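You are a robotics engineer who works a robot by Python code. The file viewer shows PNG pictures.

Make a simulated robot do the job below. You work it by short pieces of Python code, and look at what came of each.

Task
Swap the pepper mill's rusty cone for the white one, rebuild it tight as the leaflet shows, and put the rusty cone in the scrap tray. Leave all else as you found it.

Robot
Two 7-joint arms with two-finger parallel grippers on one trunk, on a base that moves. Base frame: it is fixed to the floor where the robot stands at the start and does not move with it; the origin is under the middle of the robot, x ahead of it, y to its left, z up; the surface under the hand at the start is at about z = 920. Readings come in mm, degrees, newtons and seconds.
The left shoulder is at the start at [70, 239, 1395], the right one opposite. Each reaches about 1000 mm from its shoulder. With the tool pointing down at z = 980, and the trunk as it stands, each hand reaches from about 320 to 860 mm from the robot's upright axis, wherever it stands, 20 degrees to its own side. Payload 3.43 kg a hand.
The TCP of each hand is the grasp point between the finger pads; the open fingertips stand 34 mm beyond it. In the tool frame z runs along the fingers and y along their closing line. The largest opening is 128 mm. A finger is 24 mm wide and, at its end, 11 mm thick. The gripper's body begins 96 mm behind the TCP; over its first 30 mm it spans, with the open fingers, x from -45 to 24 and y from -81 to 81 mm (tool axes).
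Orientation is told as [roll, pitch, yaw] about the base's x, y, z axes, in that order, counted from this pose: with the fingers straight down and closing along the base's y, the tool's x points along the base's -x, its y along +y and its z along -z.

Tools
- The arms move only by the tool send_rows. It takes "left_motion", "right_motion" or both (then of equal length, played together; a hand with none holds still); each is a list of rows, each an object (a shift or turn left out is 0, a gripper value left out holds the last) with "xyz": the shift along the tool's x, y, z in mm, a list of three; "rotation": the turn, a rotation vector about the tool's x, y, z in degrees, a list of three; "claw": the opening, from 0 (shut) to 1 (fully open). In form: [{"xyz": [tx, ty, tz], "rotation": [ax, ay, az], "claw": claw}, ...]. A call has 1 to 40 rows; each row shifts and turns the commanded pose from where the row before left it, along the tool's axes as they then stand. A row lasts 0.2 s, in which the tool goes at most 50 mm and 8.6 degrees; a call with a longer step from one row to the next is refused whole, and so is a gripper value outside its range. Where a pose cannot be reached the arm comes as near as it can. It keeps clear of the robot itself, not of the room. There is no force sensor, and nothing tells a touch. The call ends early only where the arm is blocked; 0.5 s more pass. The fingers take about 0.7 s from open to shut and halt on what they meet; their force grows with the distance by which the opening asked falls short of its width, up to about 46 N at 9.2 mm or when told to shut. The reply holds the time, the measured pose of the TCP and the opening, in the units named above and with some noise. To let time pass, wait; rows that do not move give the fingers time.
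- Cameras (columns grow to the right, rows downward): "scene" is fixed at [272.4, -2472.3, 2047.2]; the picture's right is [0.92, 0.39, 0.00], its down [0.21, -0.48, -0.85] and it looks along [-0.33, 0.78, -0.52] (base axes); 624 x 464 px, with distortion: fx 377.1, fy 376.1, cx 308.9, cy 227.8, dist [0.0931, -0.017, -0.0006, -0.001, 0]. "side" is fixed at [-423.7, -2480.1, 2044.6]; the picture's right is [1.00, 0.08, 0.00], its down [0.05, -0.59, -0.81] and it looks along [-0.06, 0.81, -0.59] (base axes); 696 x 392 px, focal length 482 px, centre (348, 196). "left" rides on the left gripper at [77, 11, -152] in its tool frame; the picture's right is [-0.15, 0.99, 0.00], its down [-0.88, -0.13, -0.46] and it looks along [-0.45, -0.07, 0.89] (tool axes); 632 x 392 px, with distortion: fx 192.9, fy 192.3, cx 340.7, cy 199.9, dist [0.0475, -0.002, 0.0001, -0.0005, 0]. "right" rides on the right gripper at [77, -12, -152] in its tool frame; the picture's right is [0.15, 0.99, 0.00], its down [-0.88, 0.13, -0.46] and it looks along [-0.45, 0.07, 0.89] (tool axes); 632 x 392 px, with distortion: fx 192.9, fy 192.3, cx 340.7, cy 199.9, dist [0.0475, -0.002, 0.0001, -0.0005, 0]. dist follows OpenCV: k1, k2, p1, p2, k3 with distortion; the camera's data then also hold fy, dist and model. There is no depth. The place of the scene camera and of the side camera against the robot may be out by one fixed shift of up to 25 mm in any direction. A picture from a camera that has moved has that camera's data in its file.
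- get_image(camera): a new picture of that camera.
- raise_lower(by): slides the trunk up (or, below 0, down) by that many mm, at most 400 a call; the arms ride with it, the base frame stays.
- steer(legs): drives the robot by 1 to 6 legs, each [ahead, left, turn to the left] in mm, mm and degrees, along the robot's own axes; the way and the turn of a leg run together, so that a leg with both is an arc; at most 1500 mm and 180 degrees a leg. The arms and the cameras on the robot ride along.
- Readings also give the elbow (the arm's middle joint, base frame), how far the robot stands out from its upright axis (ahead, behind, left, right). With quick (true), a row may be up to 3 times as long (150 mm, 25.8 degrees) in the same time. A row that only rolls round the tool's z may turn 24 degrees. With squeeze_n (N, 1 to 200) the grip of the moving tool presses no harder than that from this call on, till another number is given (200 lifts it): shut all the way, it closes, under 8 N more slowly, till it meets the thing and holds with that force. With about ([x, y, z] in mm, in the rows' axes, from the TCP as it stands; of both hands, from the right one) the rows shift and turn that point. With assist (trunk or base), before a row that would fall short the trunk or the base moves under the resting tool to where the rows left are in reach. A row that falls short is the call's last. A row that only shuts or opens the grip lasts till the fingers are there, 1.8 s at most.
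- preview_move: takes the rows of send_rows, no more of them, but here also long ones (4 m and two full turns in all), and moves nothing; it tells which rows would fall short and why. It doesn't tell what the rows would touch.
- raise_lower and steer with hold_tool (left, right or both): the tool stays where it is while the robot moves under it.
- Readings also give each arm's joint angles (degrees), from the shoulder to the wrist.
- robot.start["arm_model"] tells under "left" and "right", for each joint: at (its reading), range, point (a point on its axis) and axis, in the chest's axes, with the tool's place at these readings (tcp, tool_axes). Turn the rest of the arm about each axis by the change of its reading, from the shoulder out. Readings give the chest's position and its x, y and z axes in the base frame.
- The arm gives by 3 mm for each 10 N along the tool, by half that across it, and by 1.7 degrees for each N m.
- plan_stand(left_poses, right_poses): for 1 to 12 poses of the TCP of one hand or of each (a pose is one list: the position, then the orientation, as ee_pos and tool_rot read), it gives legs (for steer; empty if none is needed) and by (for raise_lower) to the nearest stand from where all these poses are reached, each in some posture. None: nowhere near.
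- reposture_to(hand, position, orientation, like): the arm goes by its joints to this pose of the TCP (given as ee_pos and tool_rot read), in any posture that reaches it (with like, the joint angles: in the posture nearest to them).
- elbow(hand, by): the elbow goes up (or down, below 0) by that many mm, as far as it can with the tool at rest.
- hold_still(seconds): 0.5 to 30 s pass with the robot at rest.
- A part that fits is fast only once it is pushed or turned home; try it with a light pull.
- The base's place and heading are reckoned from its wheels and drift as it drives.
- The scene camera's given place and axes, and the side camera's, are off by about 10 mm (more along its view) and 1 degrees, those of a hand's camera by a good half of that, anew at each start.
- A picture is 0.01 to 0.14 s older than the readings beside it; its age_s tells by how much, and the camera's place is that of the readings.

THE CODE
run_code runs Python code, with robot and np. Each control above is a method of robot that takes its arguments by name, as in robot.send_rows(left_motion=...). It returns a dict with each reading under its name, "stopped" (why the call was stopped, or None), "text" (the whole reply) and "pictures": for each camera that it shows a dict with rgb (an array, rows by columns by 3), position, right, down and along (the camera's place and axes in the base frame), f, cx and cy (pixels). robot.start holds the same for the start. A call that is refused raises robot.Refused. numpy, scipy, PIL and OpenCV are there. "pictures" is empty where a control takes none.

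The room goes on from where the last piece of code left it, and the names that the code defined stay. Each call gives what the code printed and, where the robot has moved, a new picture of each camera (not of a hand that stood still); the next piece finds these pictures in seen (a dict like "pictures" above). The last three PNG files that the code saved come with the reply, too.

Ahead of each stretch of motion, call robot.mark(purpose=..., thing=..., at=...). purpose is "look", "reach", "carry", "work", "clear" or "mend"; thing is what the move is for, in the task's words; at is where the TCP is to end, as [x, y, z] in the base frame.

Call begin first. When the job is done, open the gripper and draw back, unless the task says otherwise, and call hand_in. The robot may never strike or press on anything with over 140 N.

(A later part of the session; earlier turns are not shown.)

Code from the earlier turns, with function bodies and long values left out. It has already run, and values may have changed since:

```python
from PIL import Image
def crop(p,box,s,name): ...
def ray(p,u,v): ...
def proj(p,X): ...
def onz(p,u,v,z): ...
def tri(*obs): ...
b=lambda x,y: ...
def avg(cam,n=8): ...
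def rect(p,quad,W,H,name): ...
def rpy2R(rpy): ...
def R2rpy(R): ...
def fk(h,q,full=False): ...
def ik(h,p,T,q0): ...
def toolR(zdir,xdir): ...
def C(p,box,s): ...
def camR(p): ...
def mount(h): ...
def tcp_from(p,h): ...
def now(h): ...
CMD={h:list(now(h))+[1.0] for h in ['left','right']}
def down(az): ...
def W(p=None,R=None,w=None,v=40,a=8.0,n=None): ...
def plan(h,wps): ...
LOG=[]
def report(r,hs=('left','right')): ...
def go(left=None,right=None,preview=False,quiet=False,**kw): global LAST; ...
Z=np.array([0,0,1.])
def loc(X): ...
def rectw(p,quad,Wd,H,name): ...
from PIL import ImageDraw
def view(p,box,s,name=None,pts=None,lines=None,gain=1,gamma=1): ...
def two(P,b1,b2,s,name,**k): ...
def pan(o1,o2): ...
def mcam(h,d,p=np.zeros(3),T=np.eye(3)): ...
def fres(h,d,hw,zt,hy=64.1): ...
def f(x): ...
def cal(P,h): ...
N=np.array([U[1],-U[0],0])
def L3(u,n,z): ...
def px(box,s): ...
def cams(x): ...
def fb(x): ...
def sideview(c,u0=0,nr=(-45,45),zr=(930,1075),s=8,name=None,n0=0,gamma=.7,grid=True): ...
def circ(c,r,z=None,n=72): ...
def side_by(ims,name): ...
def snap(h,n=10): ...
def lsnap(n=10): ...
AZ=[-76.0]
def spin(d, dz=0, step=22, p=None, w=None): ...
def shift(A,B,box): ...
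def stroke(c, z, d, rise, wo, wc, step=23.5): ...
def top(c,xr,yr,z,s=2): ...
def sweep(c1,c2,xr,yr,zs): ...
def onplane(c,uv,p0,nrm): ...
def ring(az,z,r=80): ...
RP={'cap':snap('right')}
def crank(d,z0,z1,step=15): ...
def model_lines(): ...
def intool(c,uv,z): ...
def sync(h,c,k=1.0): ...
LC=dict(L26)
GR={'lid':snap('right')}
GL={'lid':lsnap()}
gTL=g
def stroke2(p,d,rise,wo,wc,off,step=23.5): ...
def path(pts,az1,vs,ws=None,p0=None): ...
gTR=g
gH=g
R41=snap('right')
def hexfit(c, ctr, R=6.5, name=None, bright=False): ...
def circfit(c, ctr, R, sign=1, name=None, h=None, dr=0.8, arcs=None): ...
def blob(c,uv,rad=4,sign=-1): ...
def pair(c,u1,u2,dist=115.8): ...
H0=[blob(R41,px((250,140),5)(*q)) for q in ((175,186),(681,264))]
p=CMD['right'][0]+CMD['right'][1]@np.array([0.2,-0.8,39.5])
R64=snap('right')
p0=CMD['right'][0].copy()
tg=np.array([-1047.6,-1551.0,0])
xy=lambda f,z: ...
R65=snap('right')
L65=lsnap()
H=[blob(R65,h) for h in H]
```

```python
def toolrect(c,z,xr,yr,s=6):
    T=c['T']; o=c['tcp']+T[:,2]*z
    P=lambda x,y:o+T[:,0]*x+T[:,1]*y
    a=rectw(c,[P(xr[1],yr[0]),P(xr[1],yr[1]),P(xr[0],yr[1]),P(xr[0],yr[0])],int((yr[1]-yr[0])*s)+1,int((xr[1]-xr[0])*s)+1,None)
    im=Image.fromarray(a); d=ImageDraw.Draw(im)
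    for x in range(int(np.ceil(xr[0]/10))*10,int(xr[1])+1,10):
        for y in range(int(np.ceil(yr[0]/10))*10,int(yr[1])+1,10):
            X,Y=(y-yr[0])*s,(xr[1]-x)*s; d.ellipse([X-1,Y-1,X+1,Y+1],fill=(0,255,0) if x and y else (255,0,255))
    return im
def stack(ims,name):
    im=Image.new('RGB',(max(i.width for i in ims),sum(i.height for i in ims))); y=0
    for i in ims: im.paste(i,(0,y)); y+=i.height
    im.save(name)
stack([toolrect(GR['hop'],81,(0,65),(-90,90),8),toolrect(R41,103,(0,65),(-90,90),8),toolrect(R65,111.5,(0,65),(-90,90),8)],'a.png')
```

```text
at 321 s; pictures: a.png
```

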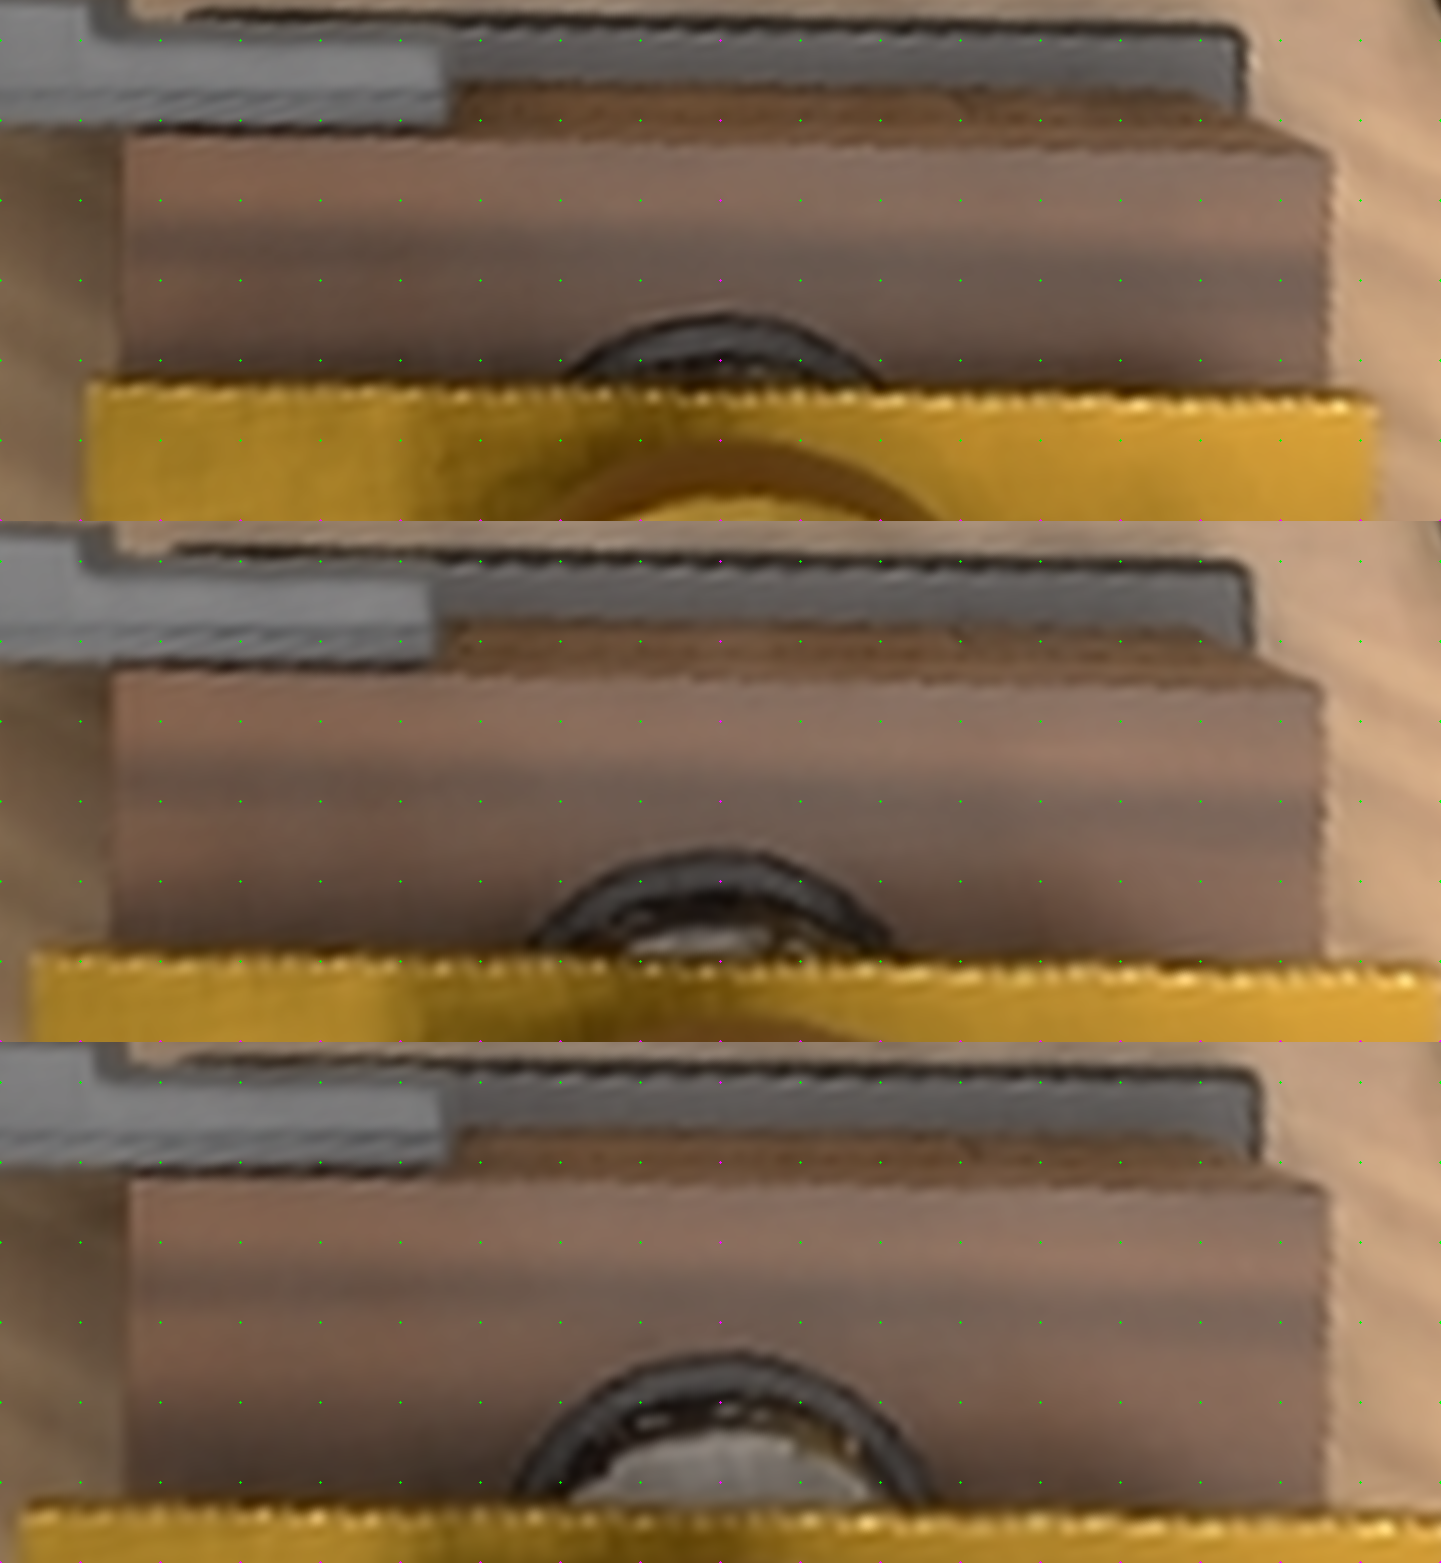

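```python
tg=CMD['right'][0]+CMD['right'][1]@np.array([2.3,0.3,0]); tg[2]=0
robot.mark(purpose='carry',thing='hopper',at=(tg+Z*1013).tolist())
go(right=[W(tg+Z*1034,v=5),W(tg+Z*1022,v=4)])
R66=snap('right'); L66=lsnap()
side_by([view(R66,(220,100,460,280),4),view(GR['hop'],(220,100,460,280),4)],'a.png')
sideview(L66,-58,(-40,40),(935,1010),10,'b.png')
```

```text
t 322.9 stopped None {"right joints allow a turn about the tool's z of": [290.0, -50.0]} 
right cam-tcp [-1050.15 -1552.09  1022.15] read [-1048.6, -1552.2, 1022.4] err [-0.35 -0.38  0.15] rot [ 0.13 -0.31 -0.03] w 57.2 q [94.3, 28.8, -117.9, 114.0, 82.7, -65.0, -118.1]
at 323 s; pictures: scene, right, side, a.png, b.png
```

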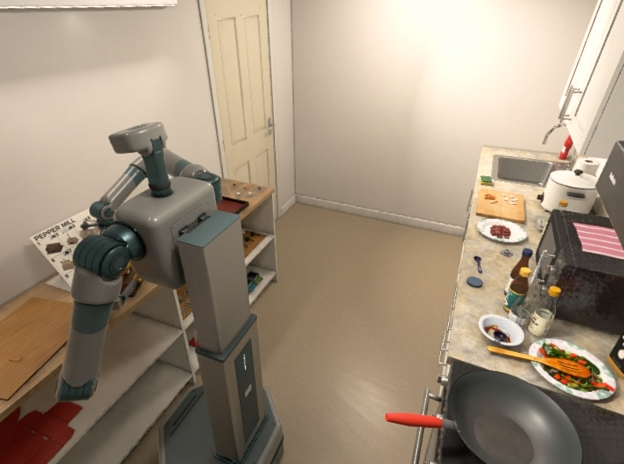

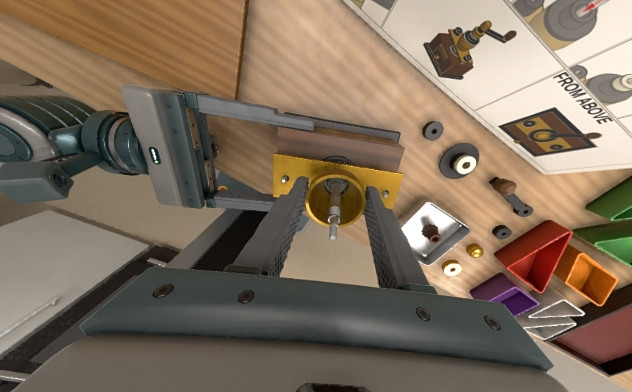

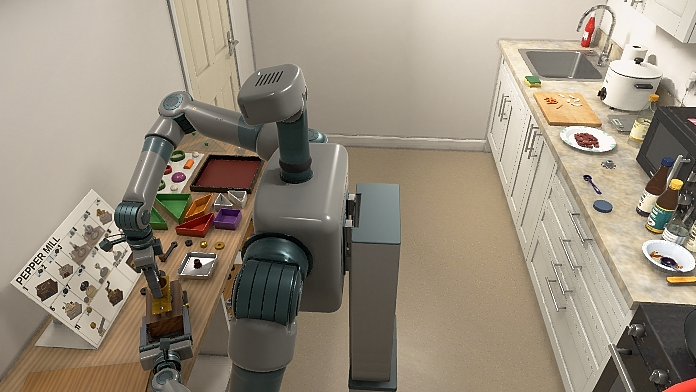

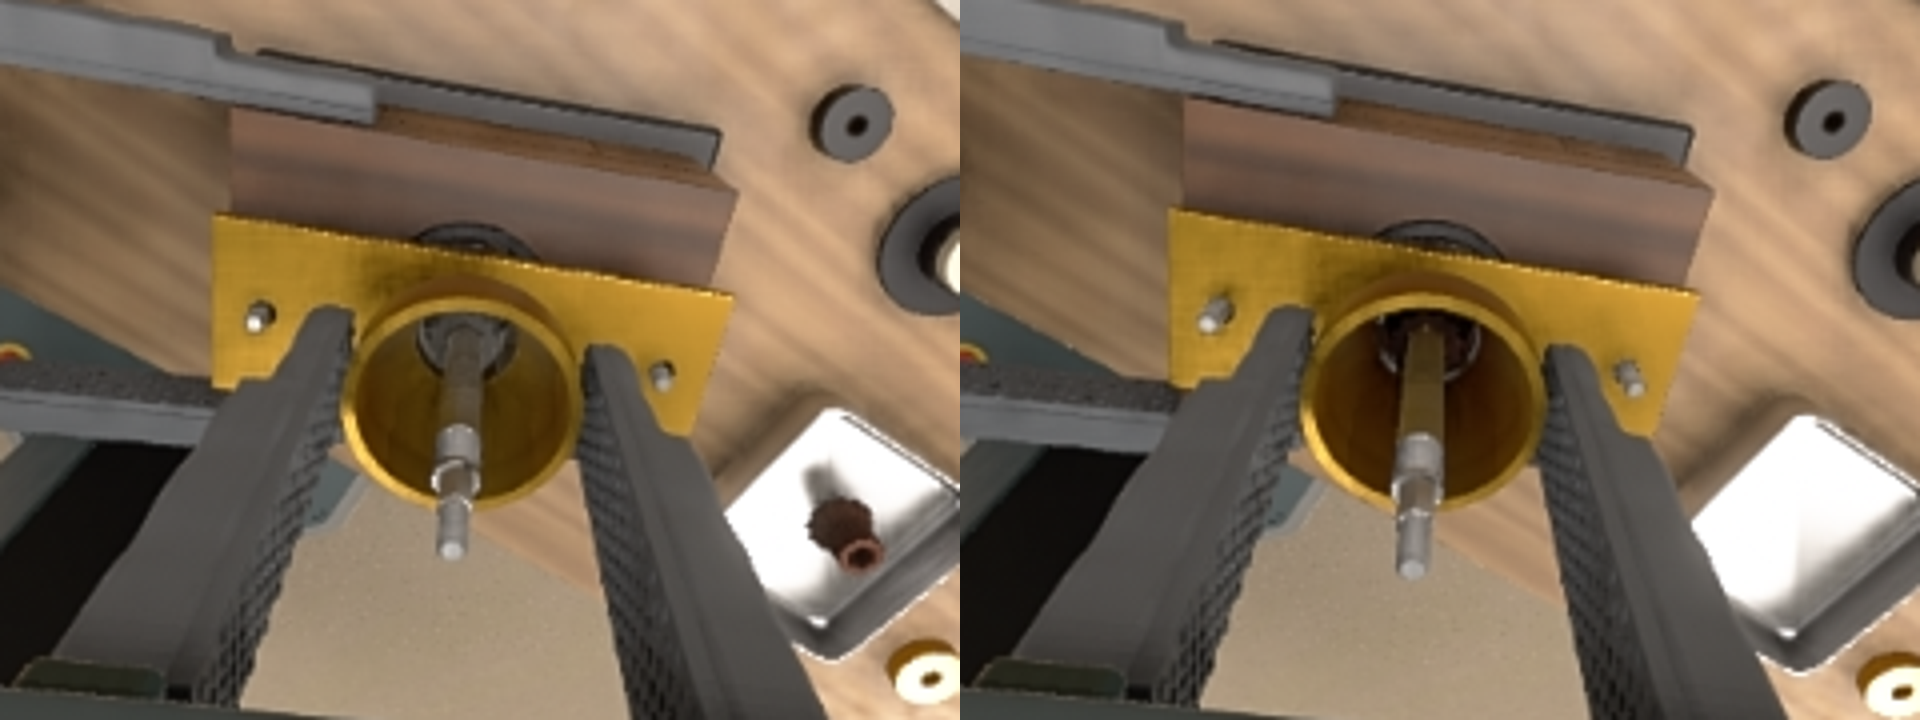

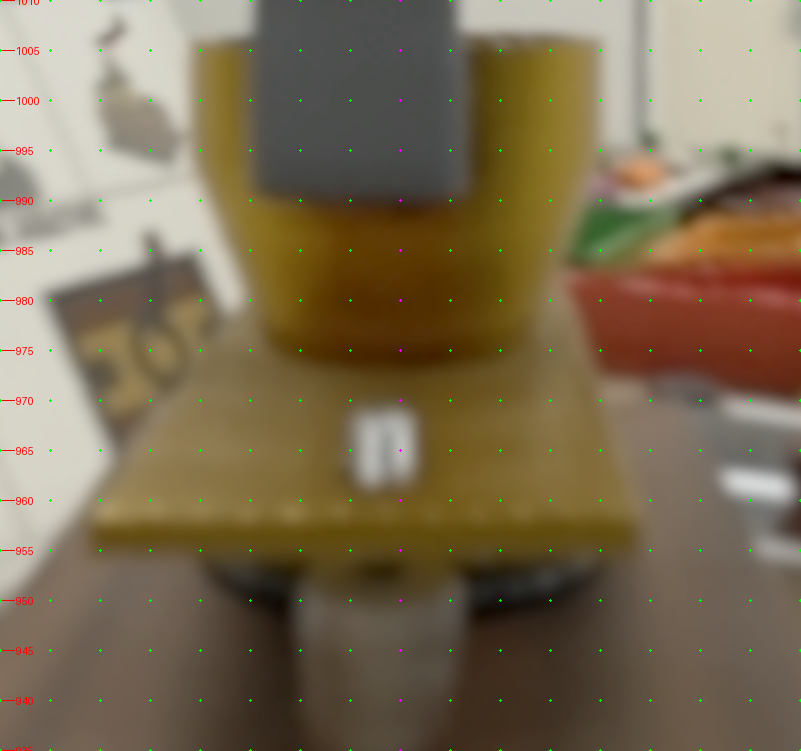

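```python
tg=tg+N*0.7
robot.mark(purpose='work',thing='hopper',at=(tg+Z*1012.5).tolist())
go(right=[W(tg+Z*1012.5,v=4)])
R67=snap('right'); L67=lsnap()
side_by([view(R67,(220,100,460,280),4),view(GR['hop'],(220,100,460,280),4)],'a.png')
print(GL.keys())
side_by([sideview(L67,-58,(-40,40),(935,1010),10),sideview(dict(LC,rgb=GL['hop']['rgb']),-58,(-40,40),(935,1010),10)],'b.png')
```

```text
t 323.8 stopped None {"right joints allow a turn about the tool's z of": [310.0, -50.0]} 
right cam-tcp [-1048.1  -1552.99  1015.27] read [-1050.0, -1552.6, 1014.0] err [ 1.07 -1.58  2.77] rot [-0.1  -0.13  0.05] w 57.2 q [93.6, 28.8, -118.2, 113.8, 81.7, -64.6, -118.0]
dict_keys(['lid', 'tl', 'hop', 'ring', 'cone'])
at 324 s; pictures: scene, right, side, a.png, b.png
```

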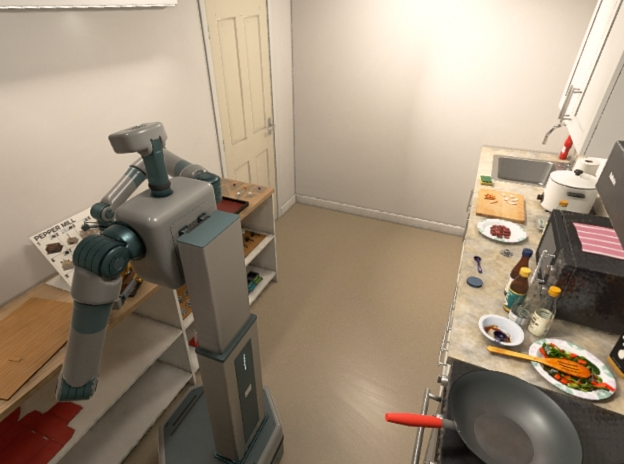

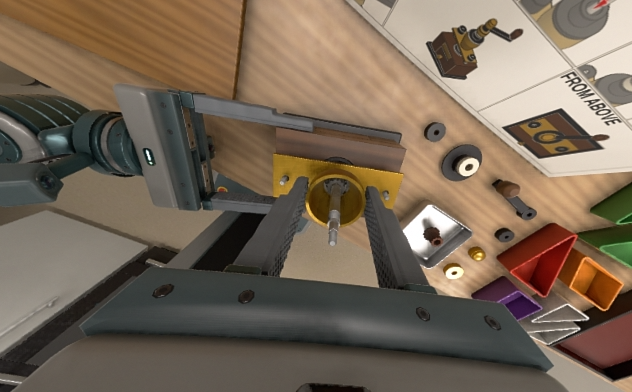

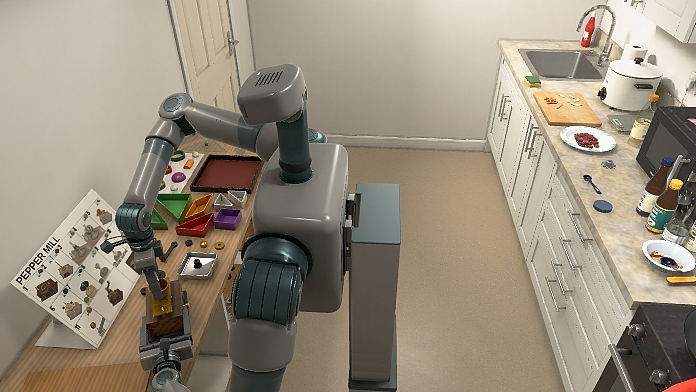

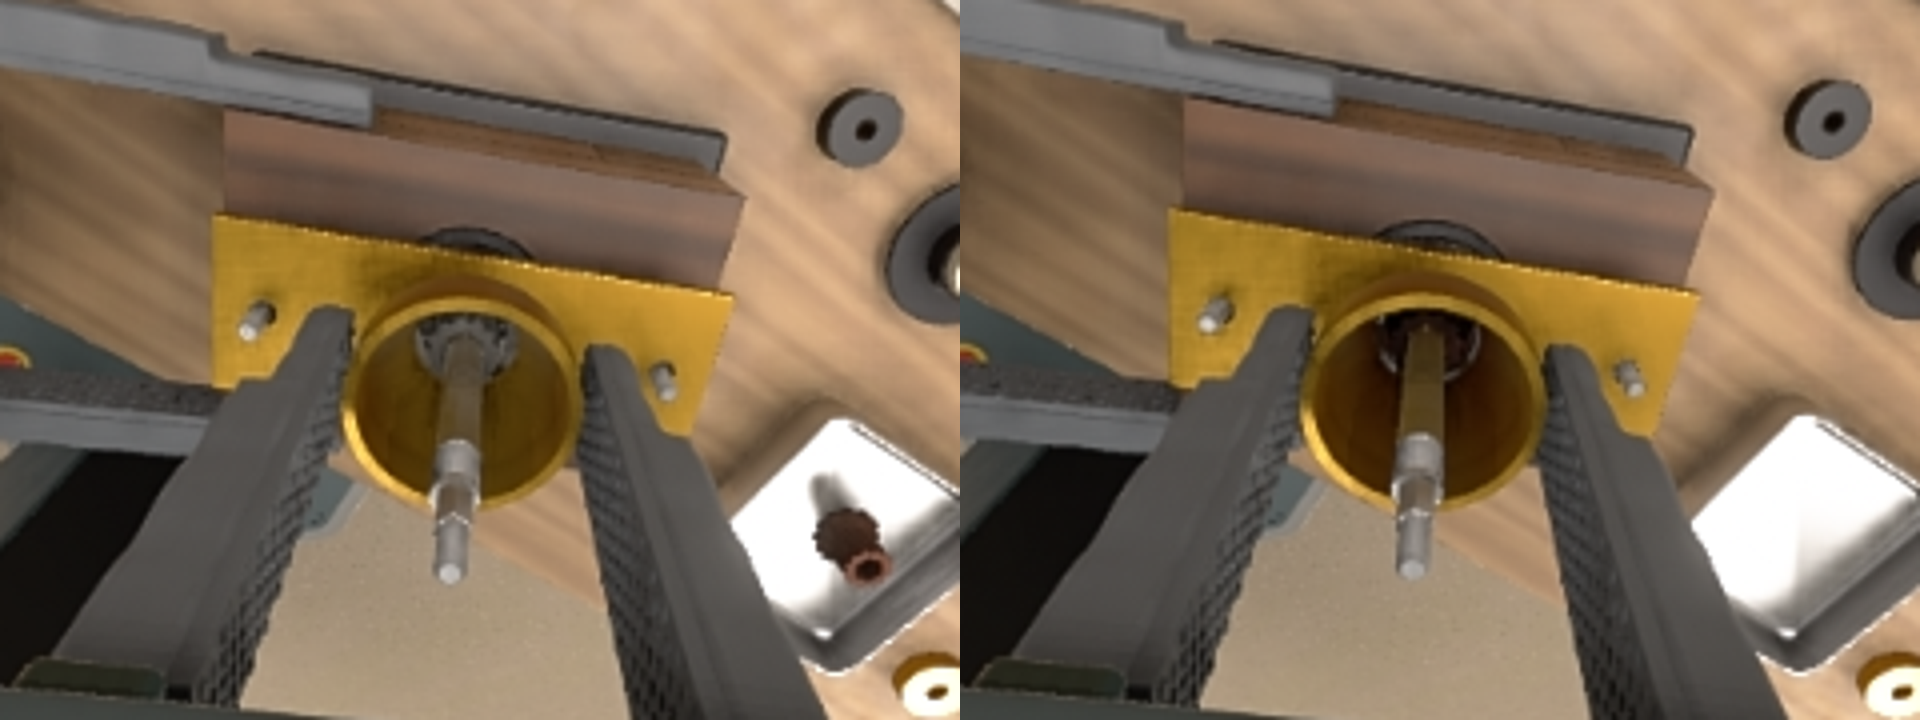

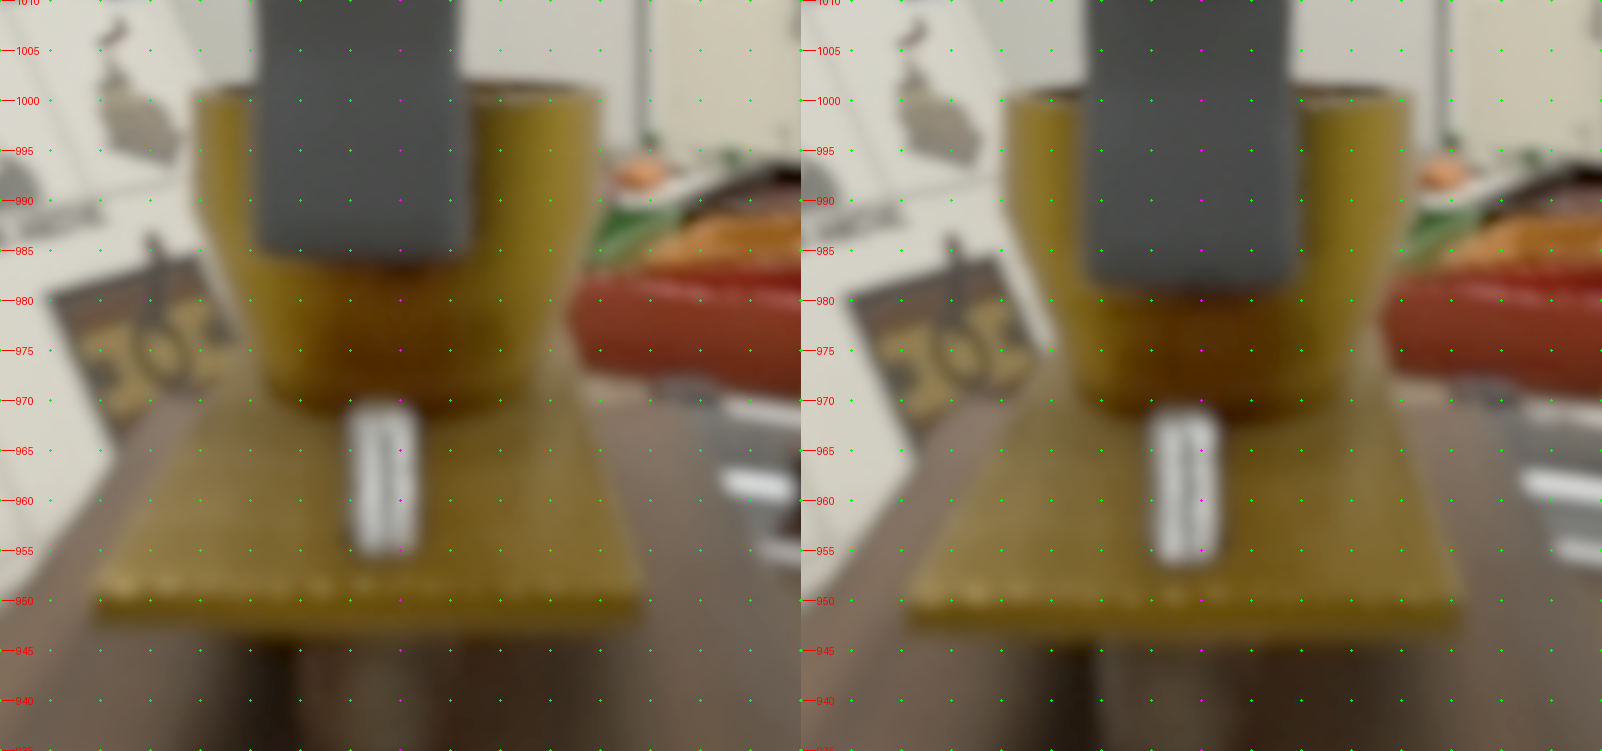

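```python
tg2=tg+N*1.4; TL=np.array([-1100.5,-1223.,0])
wp=[W(tg2+Z*1013.5),W(w=72),W(tg2+Z*1050,v=37),W(tg2+Z*1096,v=46),W(tg2+(TL-tg2)*.13+Z*1104,v=45,w=66),W(tg2+(TL-tg2)*.6+Z*1050,v=48,w=50),W(TL+Z*965,v=48,w=40),W(TL+Z*940,v=25)]
go(right=wp,preview=True)
for t,c,tx in LOG:
    p,R,cl=c['right']
    if 150<t<222: print(round(t,1),np.round(p,1),round(np.degrees(np.arctan2(R[1,0],R[0,0])),1),round(float(cl)*128,1))
print(gTL,gTR)
```

```text
14 every row is in reach
155.1 [-1021.3 -1599.1   994.7] -103.0 10.0
162.7 [-1021.3 -1599.1   995.7] -103.0 10.0
170.3 [-1021.3 -1599.1   996.7] -103.0 10.0
178.3 [-1021.3 -1599.1   997.8] -103.0 10.0
178.7 [-1021.3 -1599.1  1000.3] -103.0 10.0
186.4 [-1021.3 -1599.1   998.1] -103.0 10.0
191.4 [-1098.  -1225.    897.5] 140.0 10.0
193.0 [-1098. -1225.   950.] 140.0 37.0
197.6 [-1072.7 -1496.1  1018. ] -67.0 34.0
199.4 [-1069.7 -1495.7   991.4] -82.0 10.0
203.6 [-1069.7 -1495.7   992.7] -117.0 10.0
211.3 [-1069.7 -1495.7   993.9] -117.0 10.0
219.0 [-1069.7 -1495.7   994.6] -117.0 10.0
[-1021.3  -1599.09   990.5 ] [-1069.73 -1495.68   991.41]
at 324 s; pictures: scene, side
```

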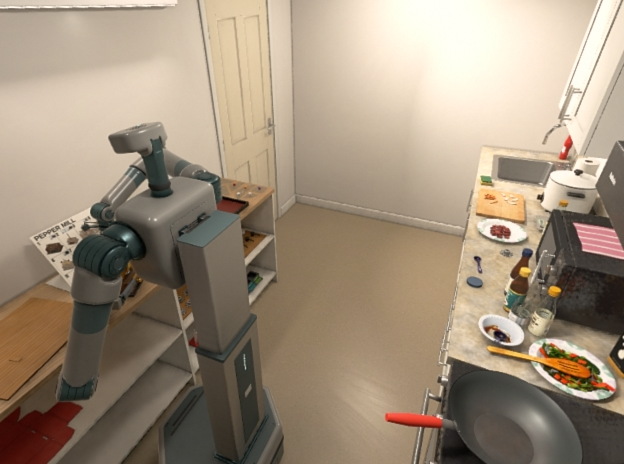

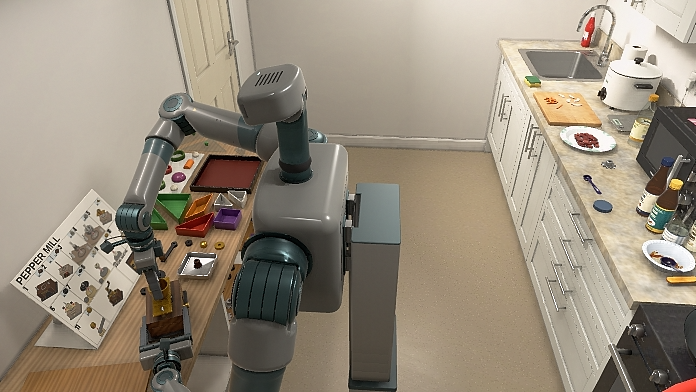

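```python
robot.mark(purpose='clear',thing='hopper',at=(tg2+Z*1096).tolist())
go(right=wp[:2],quiet=True)
R68=snap('right'); L68=lsnap()
robot.mark(purpose='reach',thing='thumb nut',at=(TL+Z*898).tolist())
go(right=wp[2:])
R69=snap('right'); L69=lsnap()
side_by([view(R69,(260,110,420,250),6),view(R68,(220,100,460,280),4)],'a.png')
side_by([sideview(L69,-58,(-40,40),(935,1010),10),sideview(L69,0,(-40,40),(985,1060),10)],'b.png')
```

```text
t 328.3 stopped None {"right joints allow a turn about the tool's z of": [340.0, 0.0]} 
right cam-tcp [-1100.44 -1225.56   938.32] read [-1101.4, -1224.3, 937.8] err [ 0.06 -2.56 -1.68] rot [-0.19 -0.06  0.13] w 39.8 q [88.1, 58.1, -123.5, 93.8, 86.2, -55.0, -167.1]
at 328 s; pictures: scene, right, side, a.png, b.png
```

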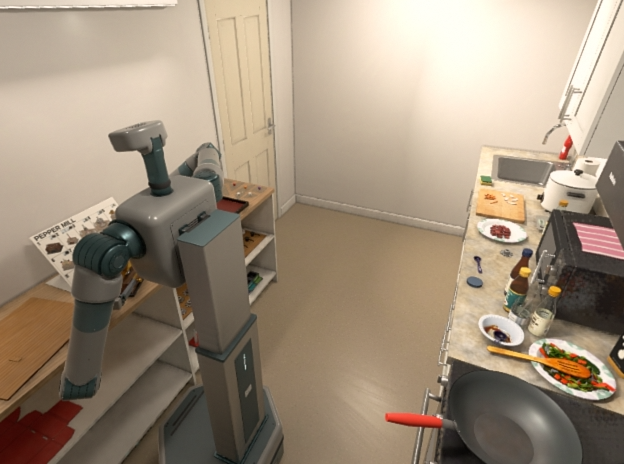

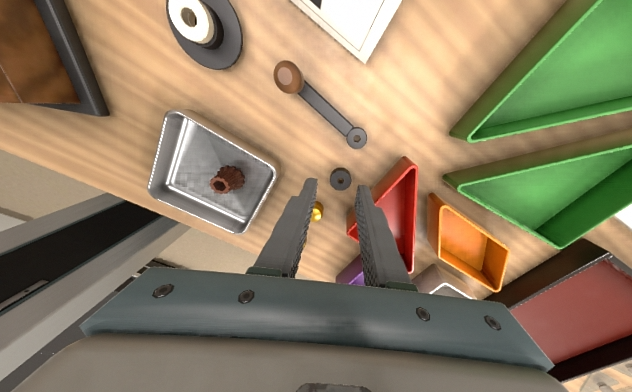

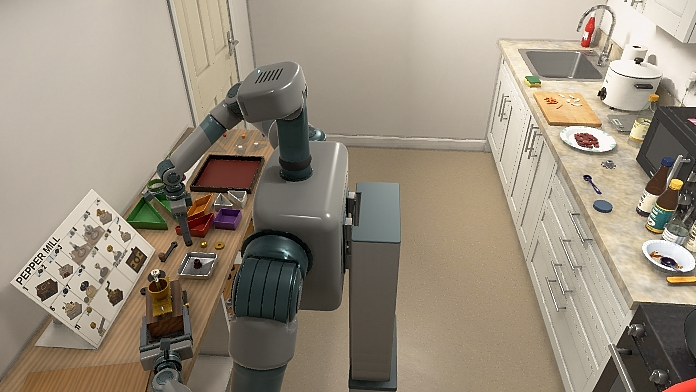

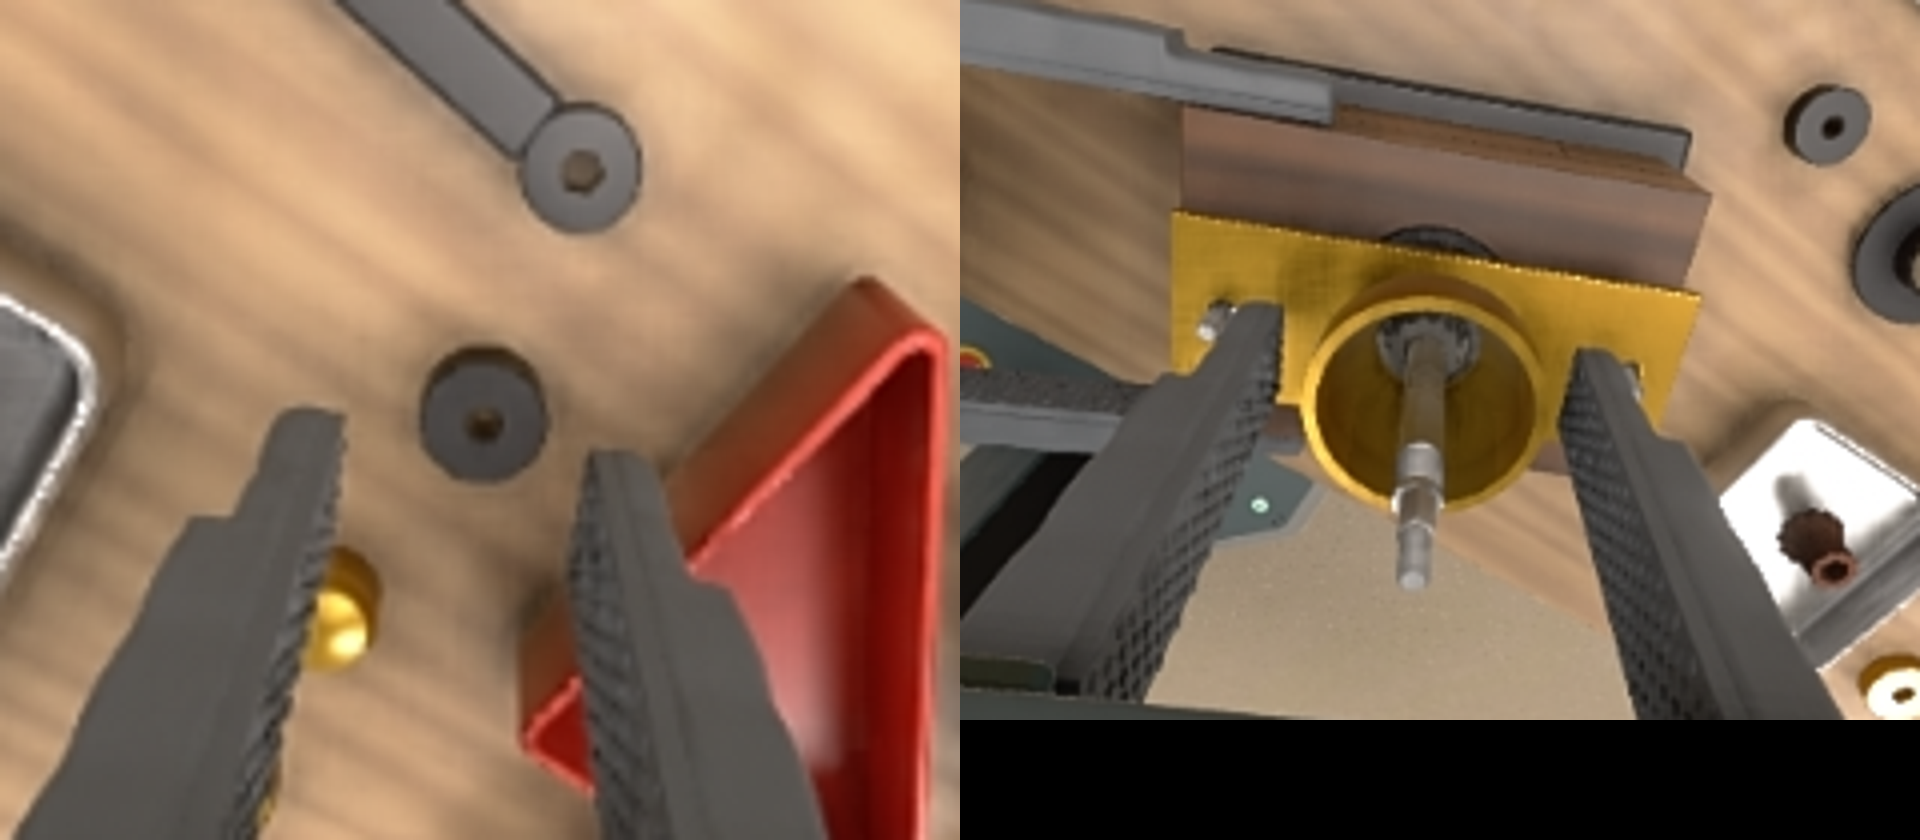

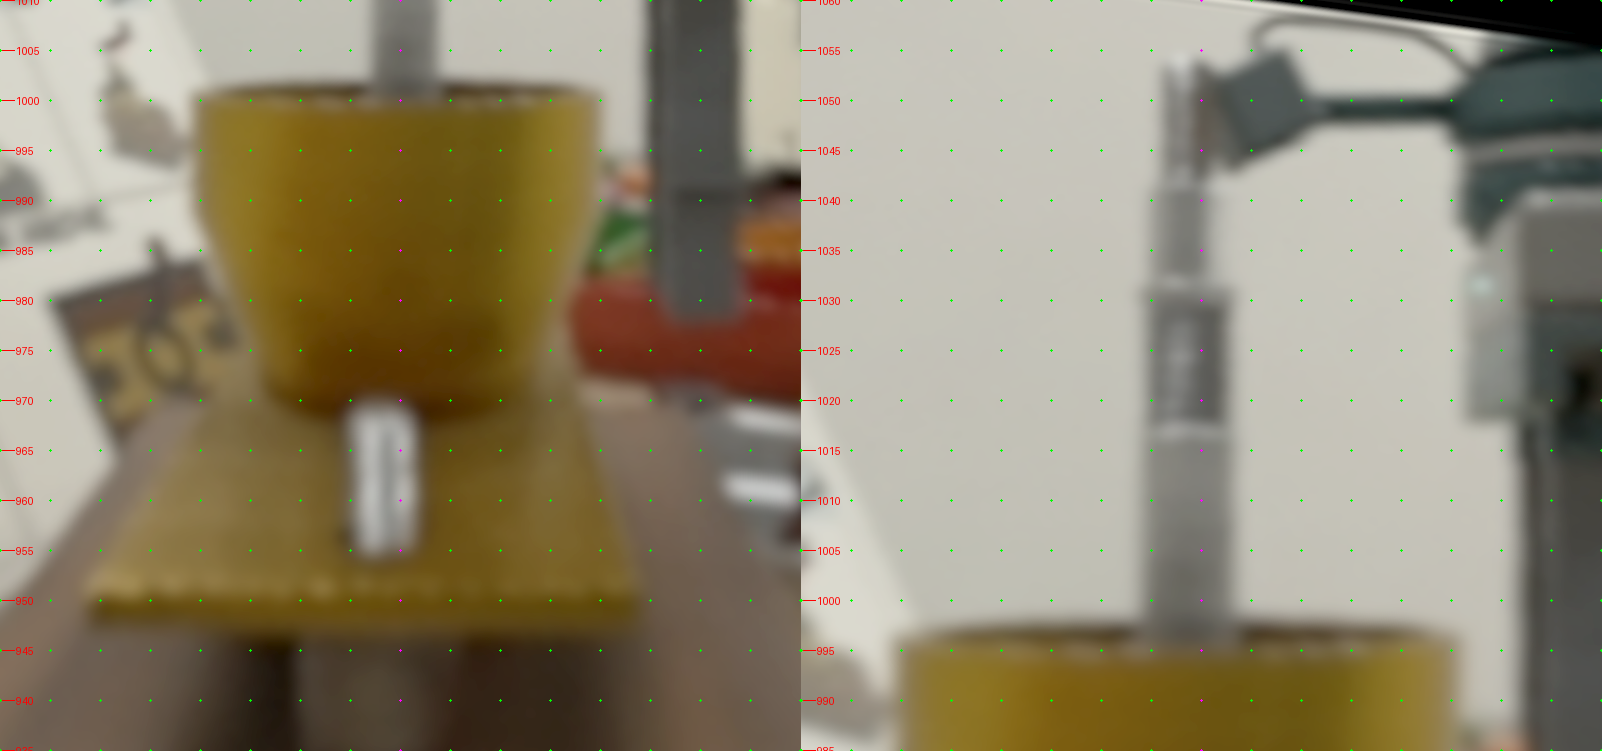

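```python
c=R69; X=onz(c,340.2,180.2,872.5); print(X, c['T'].T@(X-c['tcp']))
Xc,Rr,sc_=circfit(c,X,12.4,1,dr=.7); print(Xc,Rr,sc_, c['T'].T@(Xc-c['tcp']))
view(c,(320,160,360,200),20,'a.png',lines=[circ(Xc,Rr),circ(Xc,3.3),circ(Xc-Z*11,Rr)],gamma=.7)
# crank bore for later
Xk=onz(c,356.5,138.2,872.3); k=hexfit(c,Xk,4.2); print(k[:3]); k[3].save('b.png'); RK69=k
print(c['tcp'])
```

```text
[-1102.47 -1221.54   872.5 ] [-0.09  3.96 65.55]
[-1103.59 -1222.49   872.5 ] 13.532865114686127 0.7725700252552284 [ 1.33  3.59 65.55]
(array([-1151.39, -1233.7 ,   872.3 ]), np.float64(55.24363871679827), np.float64(4.200999436818725))
[-1100.92 -1224.93   938.06]
at 328 s; pictures: a.png, b.png
```

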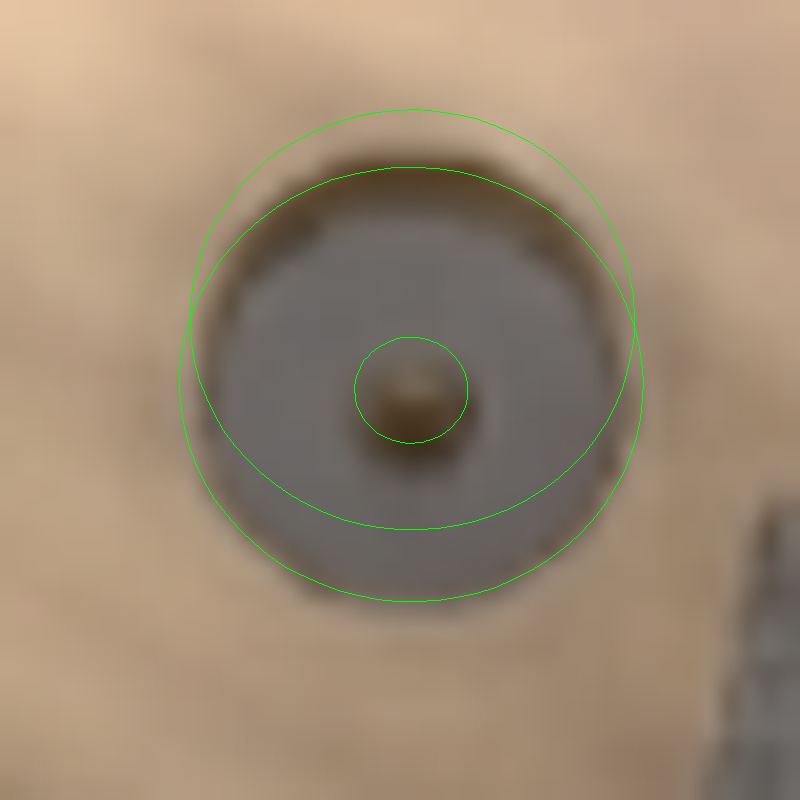

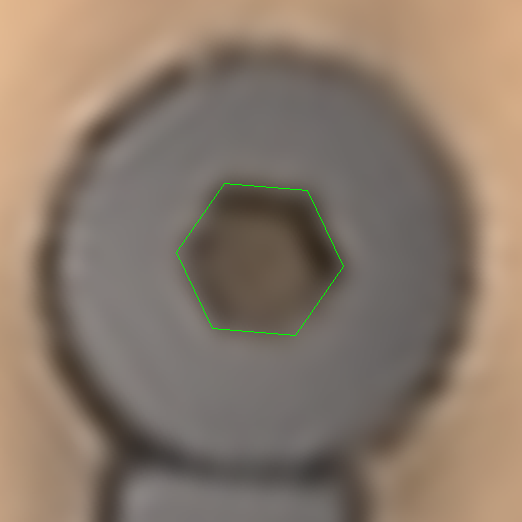

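```python
p=CMD['right'][0]+CMD['right'][1]@np.array([-0.1,3.7,40.8])
robot.mark(purpose='reach',thing='thumb nut',at=p.tolist())
go(right=[W(p+Z*14,v=28),W(p,v=8,w=36),W(w=10)])
R70=snap('right')
def tpt(c,x,y,z): return c['tcp']+c['T']@np.array([x,y,z])
def tcirc(c,x,y,z,r,n=72):
    t=np.linspace(0,2*np.pi,n); return np.array([tpt(c,x+r*np.cos(a),y+r*np.sin(a),z) for a in t])
side_by([view(R70,(310,170,365,220),16,lines=[tcirc(R70,0,0,24.5,12.5),tcirc(R70,0,0,24.5,3.3)],gamma=.7),view(GR['tl'],(310,170,365,220),16,lines=[tcirc(GR['tl'],0,0,24.5,12.5),tcirc(GR['tl'],0,0,24.5,3.3)],gamma=.7)],'a.png')
```

```text
t 329.8 stopped None {"right joints allow a turn about the tool's z of": [340.0, 0.0]} 
right cam-tcp [-1103.37 -1222.34   897.04] read [-1102.4, -1220.9, 897.6] err [-1.38 -2.73 -2.16] rot [-0.18 -0.07  0.21] w 23.1 q [83.1, 56.2, -122.9, 89.3, 85.7, -51.2, -168.4]
at 330 s; pictures: scene, right, side, a.png
```

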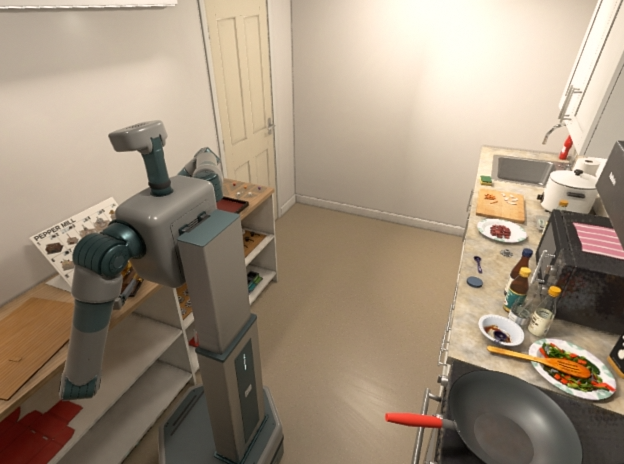

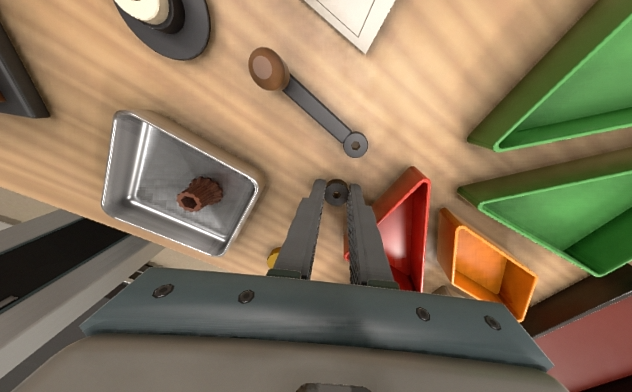

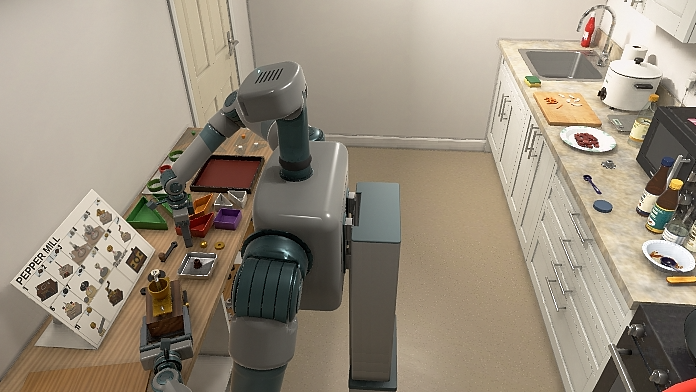

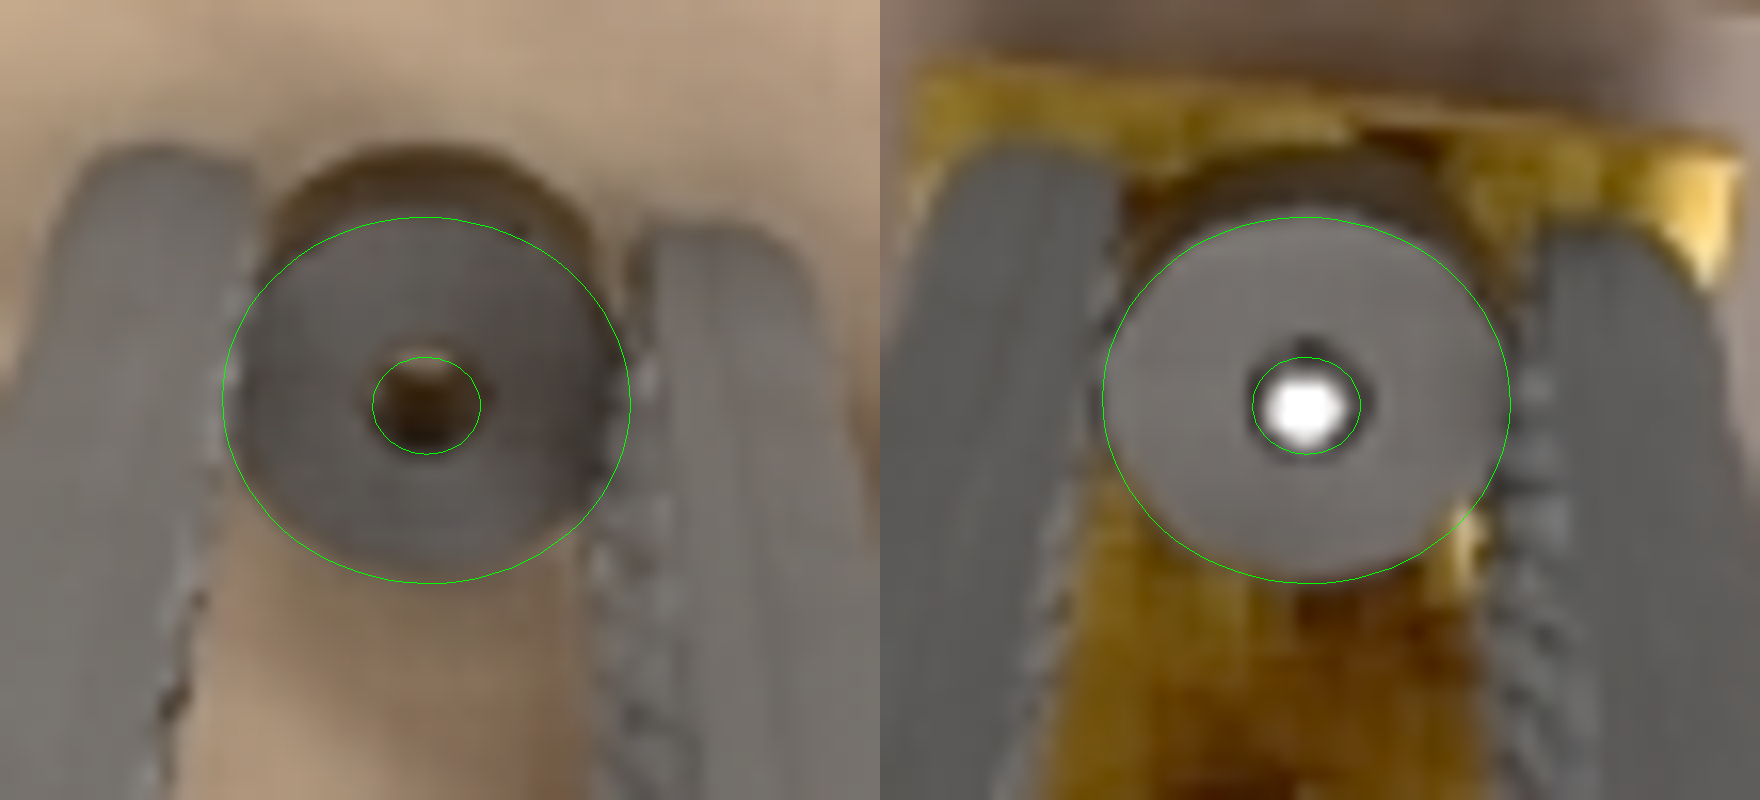

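```python
p0=CMD['right'][0].copy(); gn=np.r_[gTL[:2],0]
wp=[W(p0+Z*25,v=25),W(p0+[8,-22,65],down(207),v=48),W([-1045,-1390,1030],down(228),v=46),W(L3(8,58,1036),down(243),v=46),W(L3(-38,42,1033),down(249),v=49),W(gn+N*10+Z*1024,down(253),v=40),W(gn+Z*1011,down(255),v=12)]
go(right=wp,preview=True)
```

```text
13 every row is in reach
at 330 s; pictures: scene, side
```

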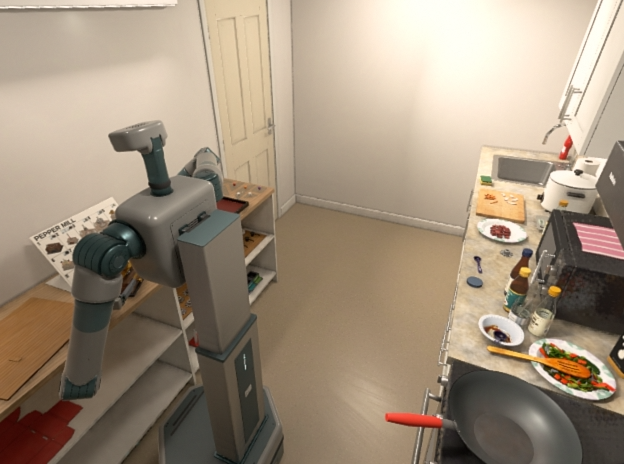

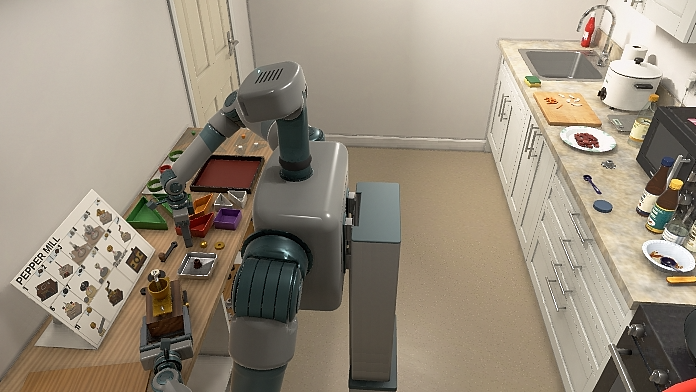

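```python
wp=[W(p0+Z*25,v=25),W(p0+[8,-22,65],down(207),v=48),W([-1040,-1385,1034],down(228),v=47),W(L3(12,66,1043),down(243),v=48),W(L3(-42,48,1041),down(249),v=49),W(gn+N*10+Z*1028,down(253),v=44),W(gn+Z*1012,down(255),v=12)]
robot.mark(purpose='carry',thing='thumb nut',at=(gn+Z*995).tolist())
go(right=wp); AZ[0]=255
R71=snap('right'); L71=lsnap()
view(R71,(290,150,385,230),12,'a.png',lines=[tcirc(R71,0.5,0,25,12.3),tcirc(R71,.5,0,25,3.3),tcirc(R71,0.5,0,44,2.5)],gamma=.7)
sideview(L71,-58,(-40,40),(935,1010),12,'b.png')
```

```text
t 333.6 stopped None {"right joints allow a turn about the tool's z of": [340.0, -10.0]} 
right cam-tcp [-1020.62 -1600.97  1013.6 ] read [-1021.6, -1600.3, 1013.7] err [ 0.68 -1.88  1.6 ] rot [-0.13  0.16  0.16] w 23.1 q [92.8, 22.6, -117.3, 115.9, 80.0, -65.3, -159.0]
at 334 s; pictures: scene, right, side, a.png, b.png
```

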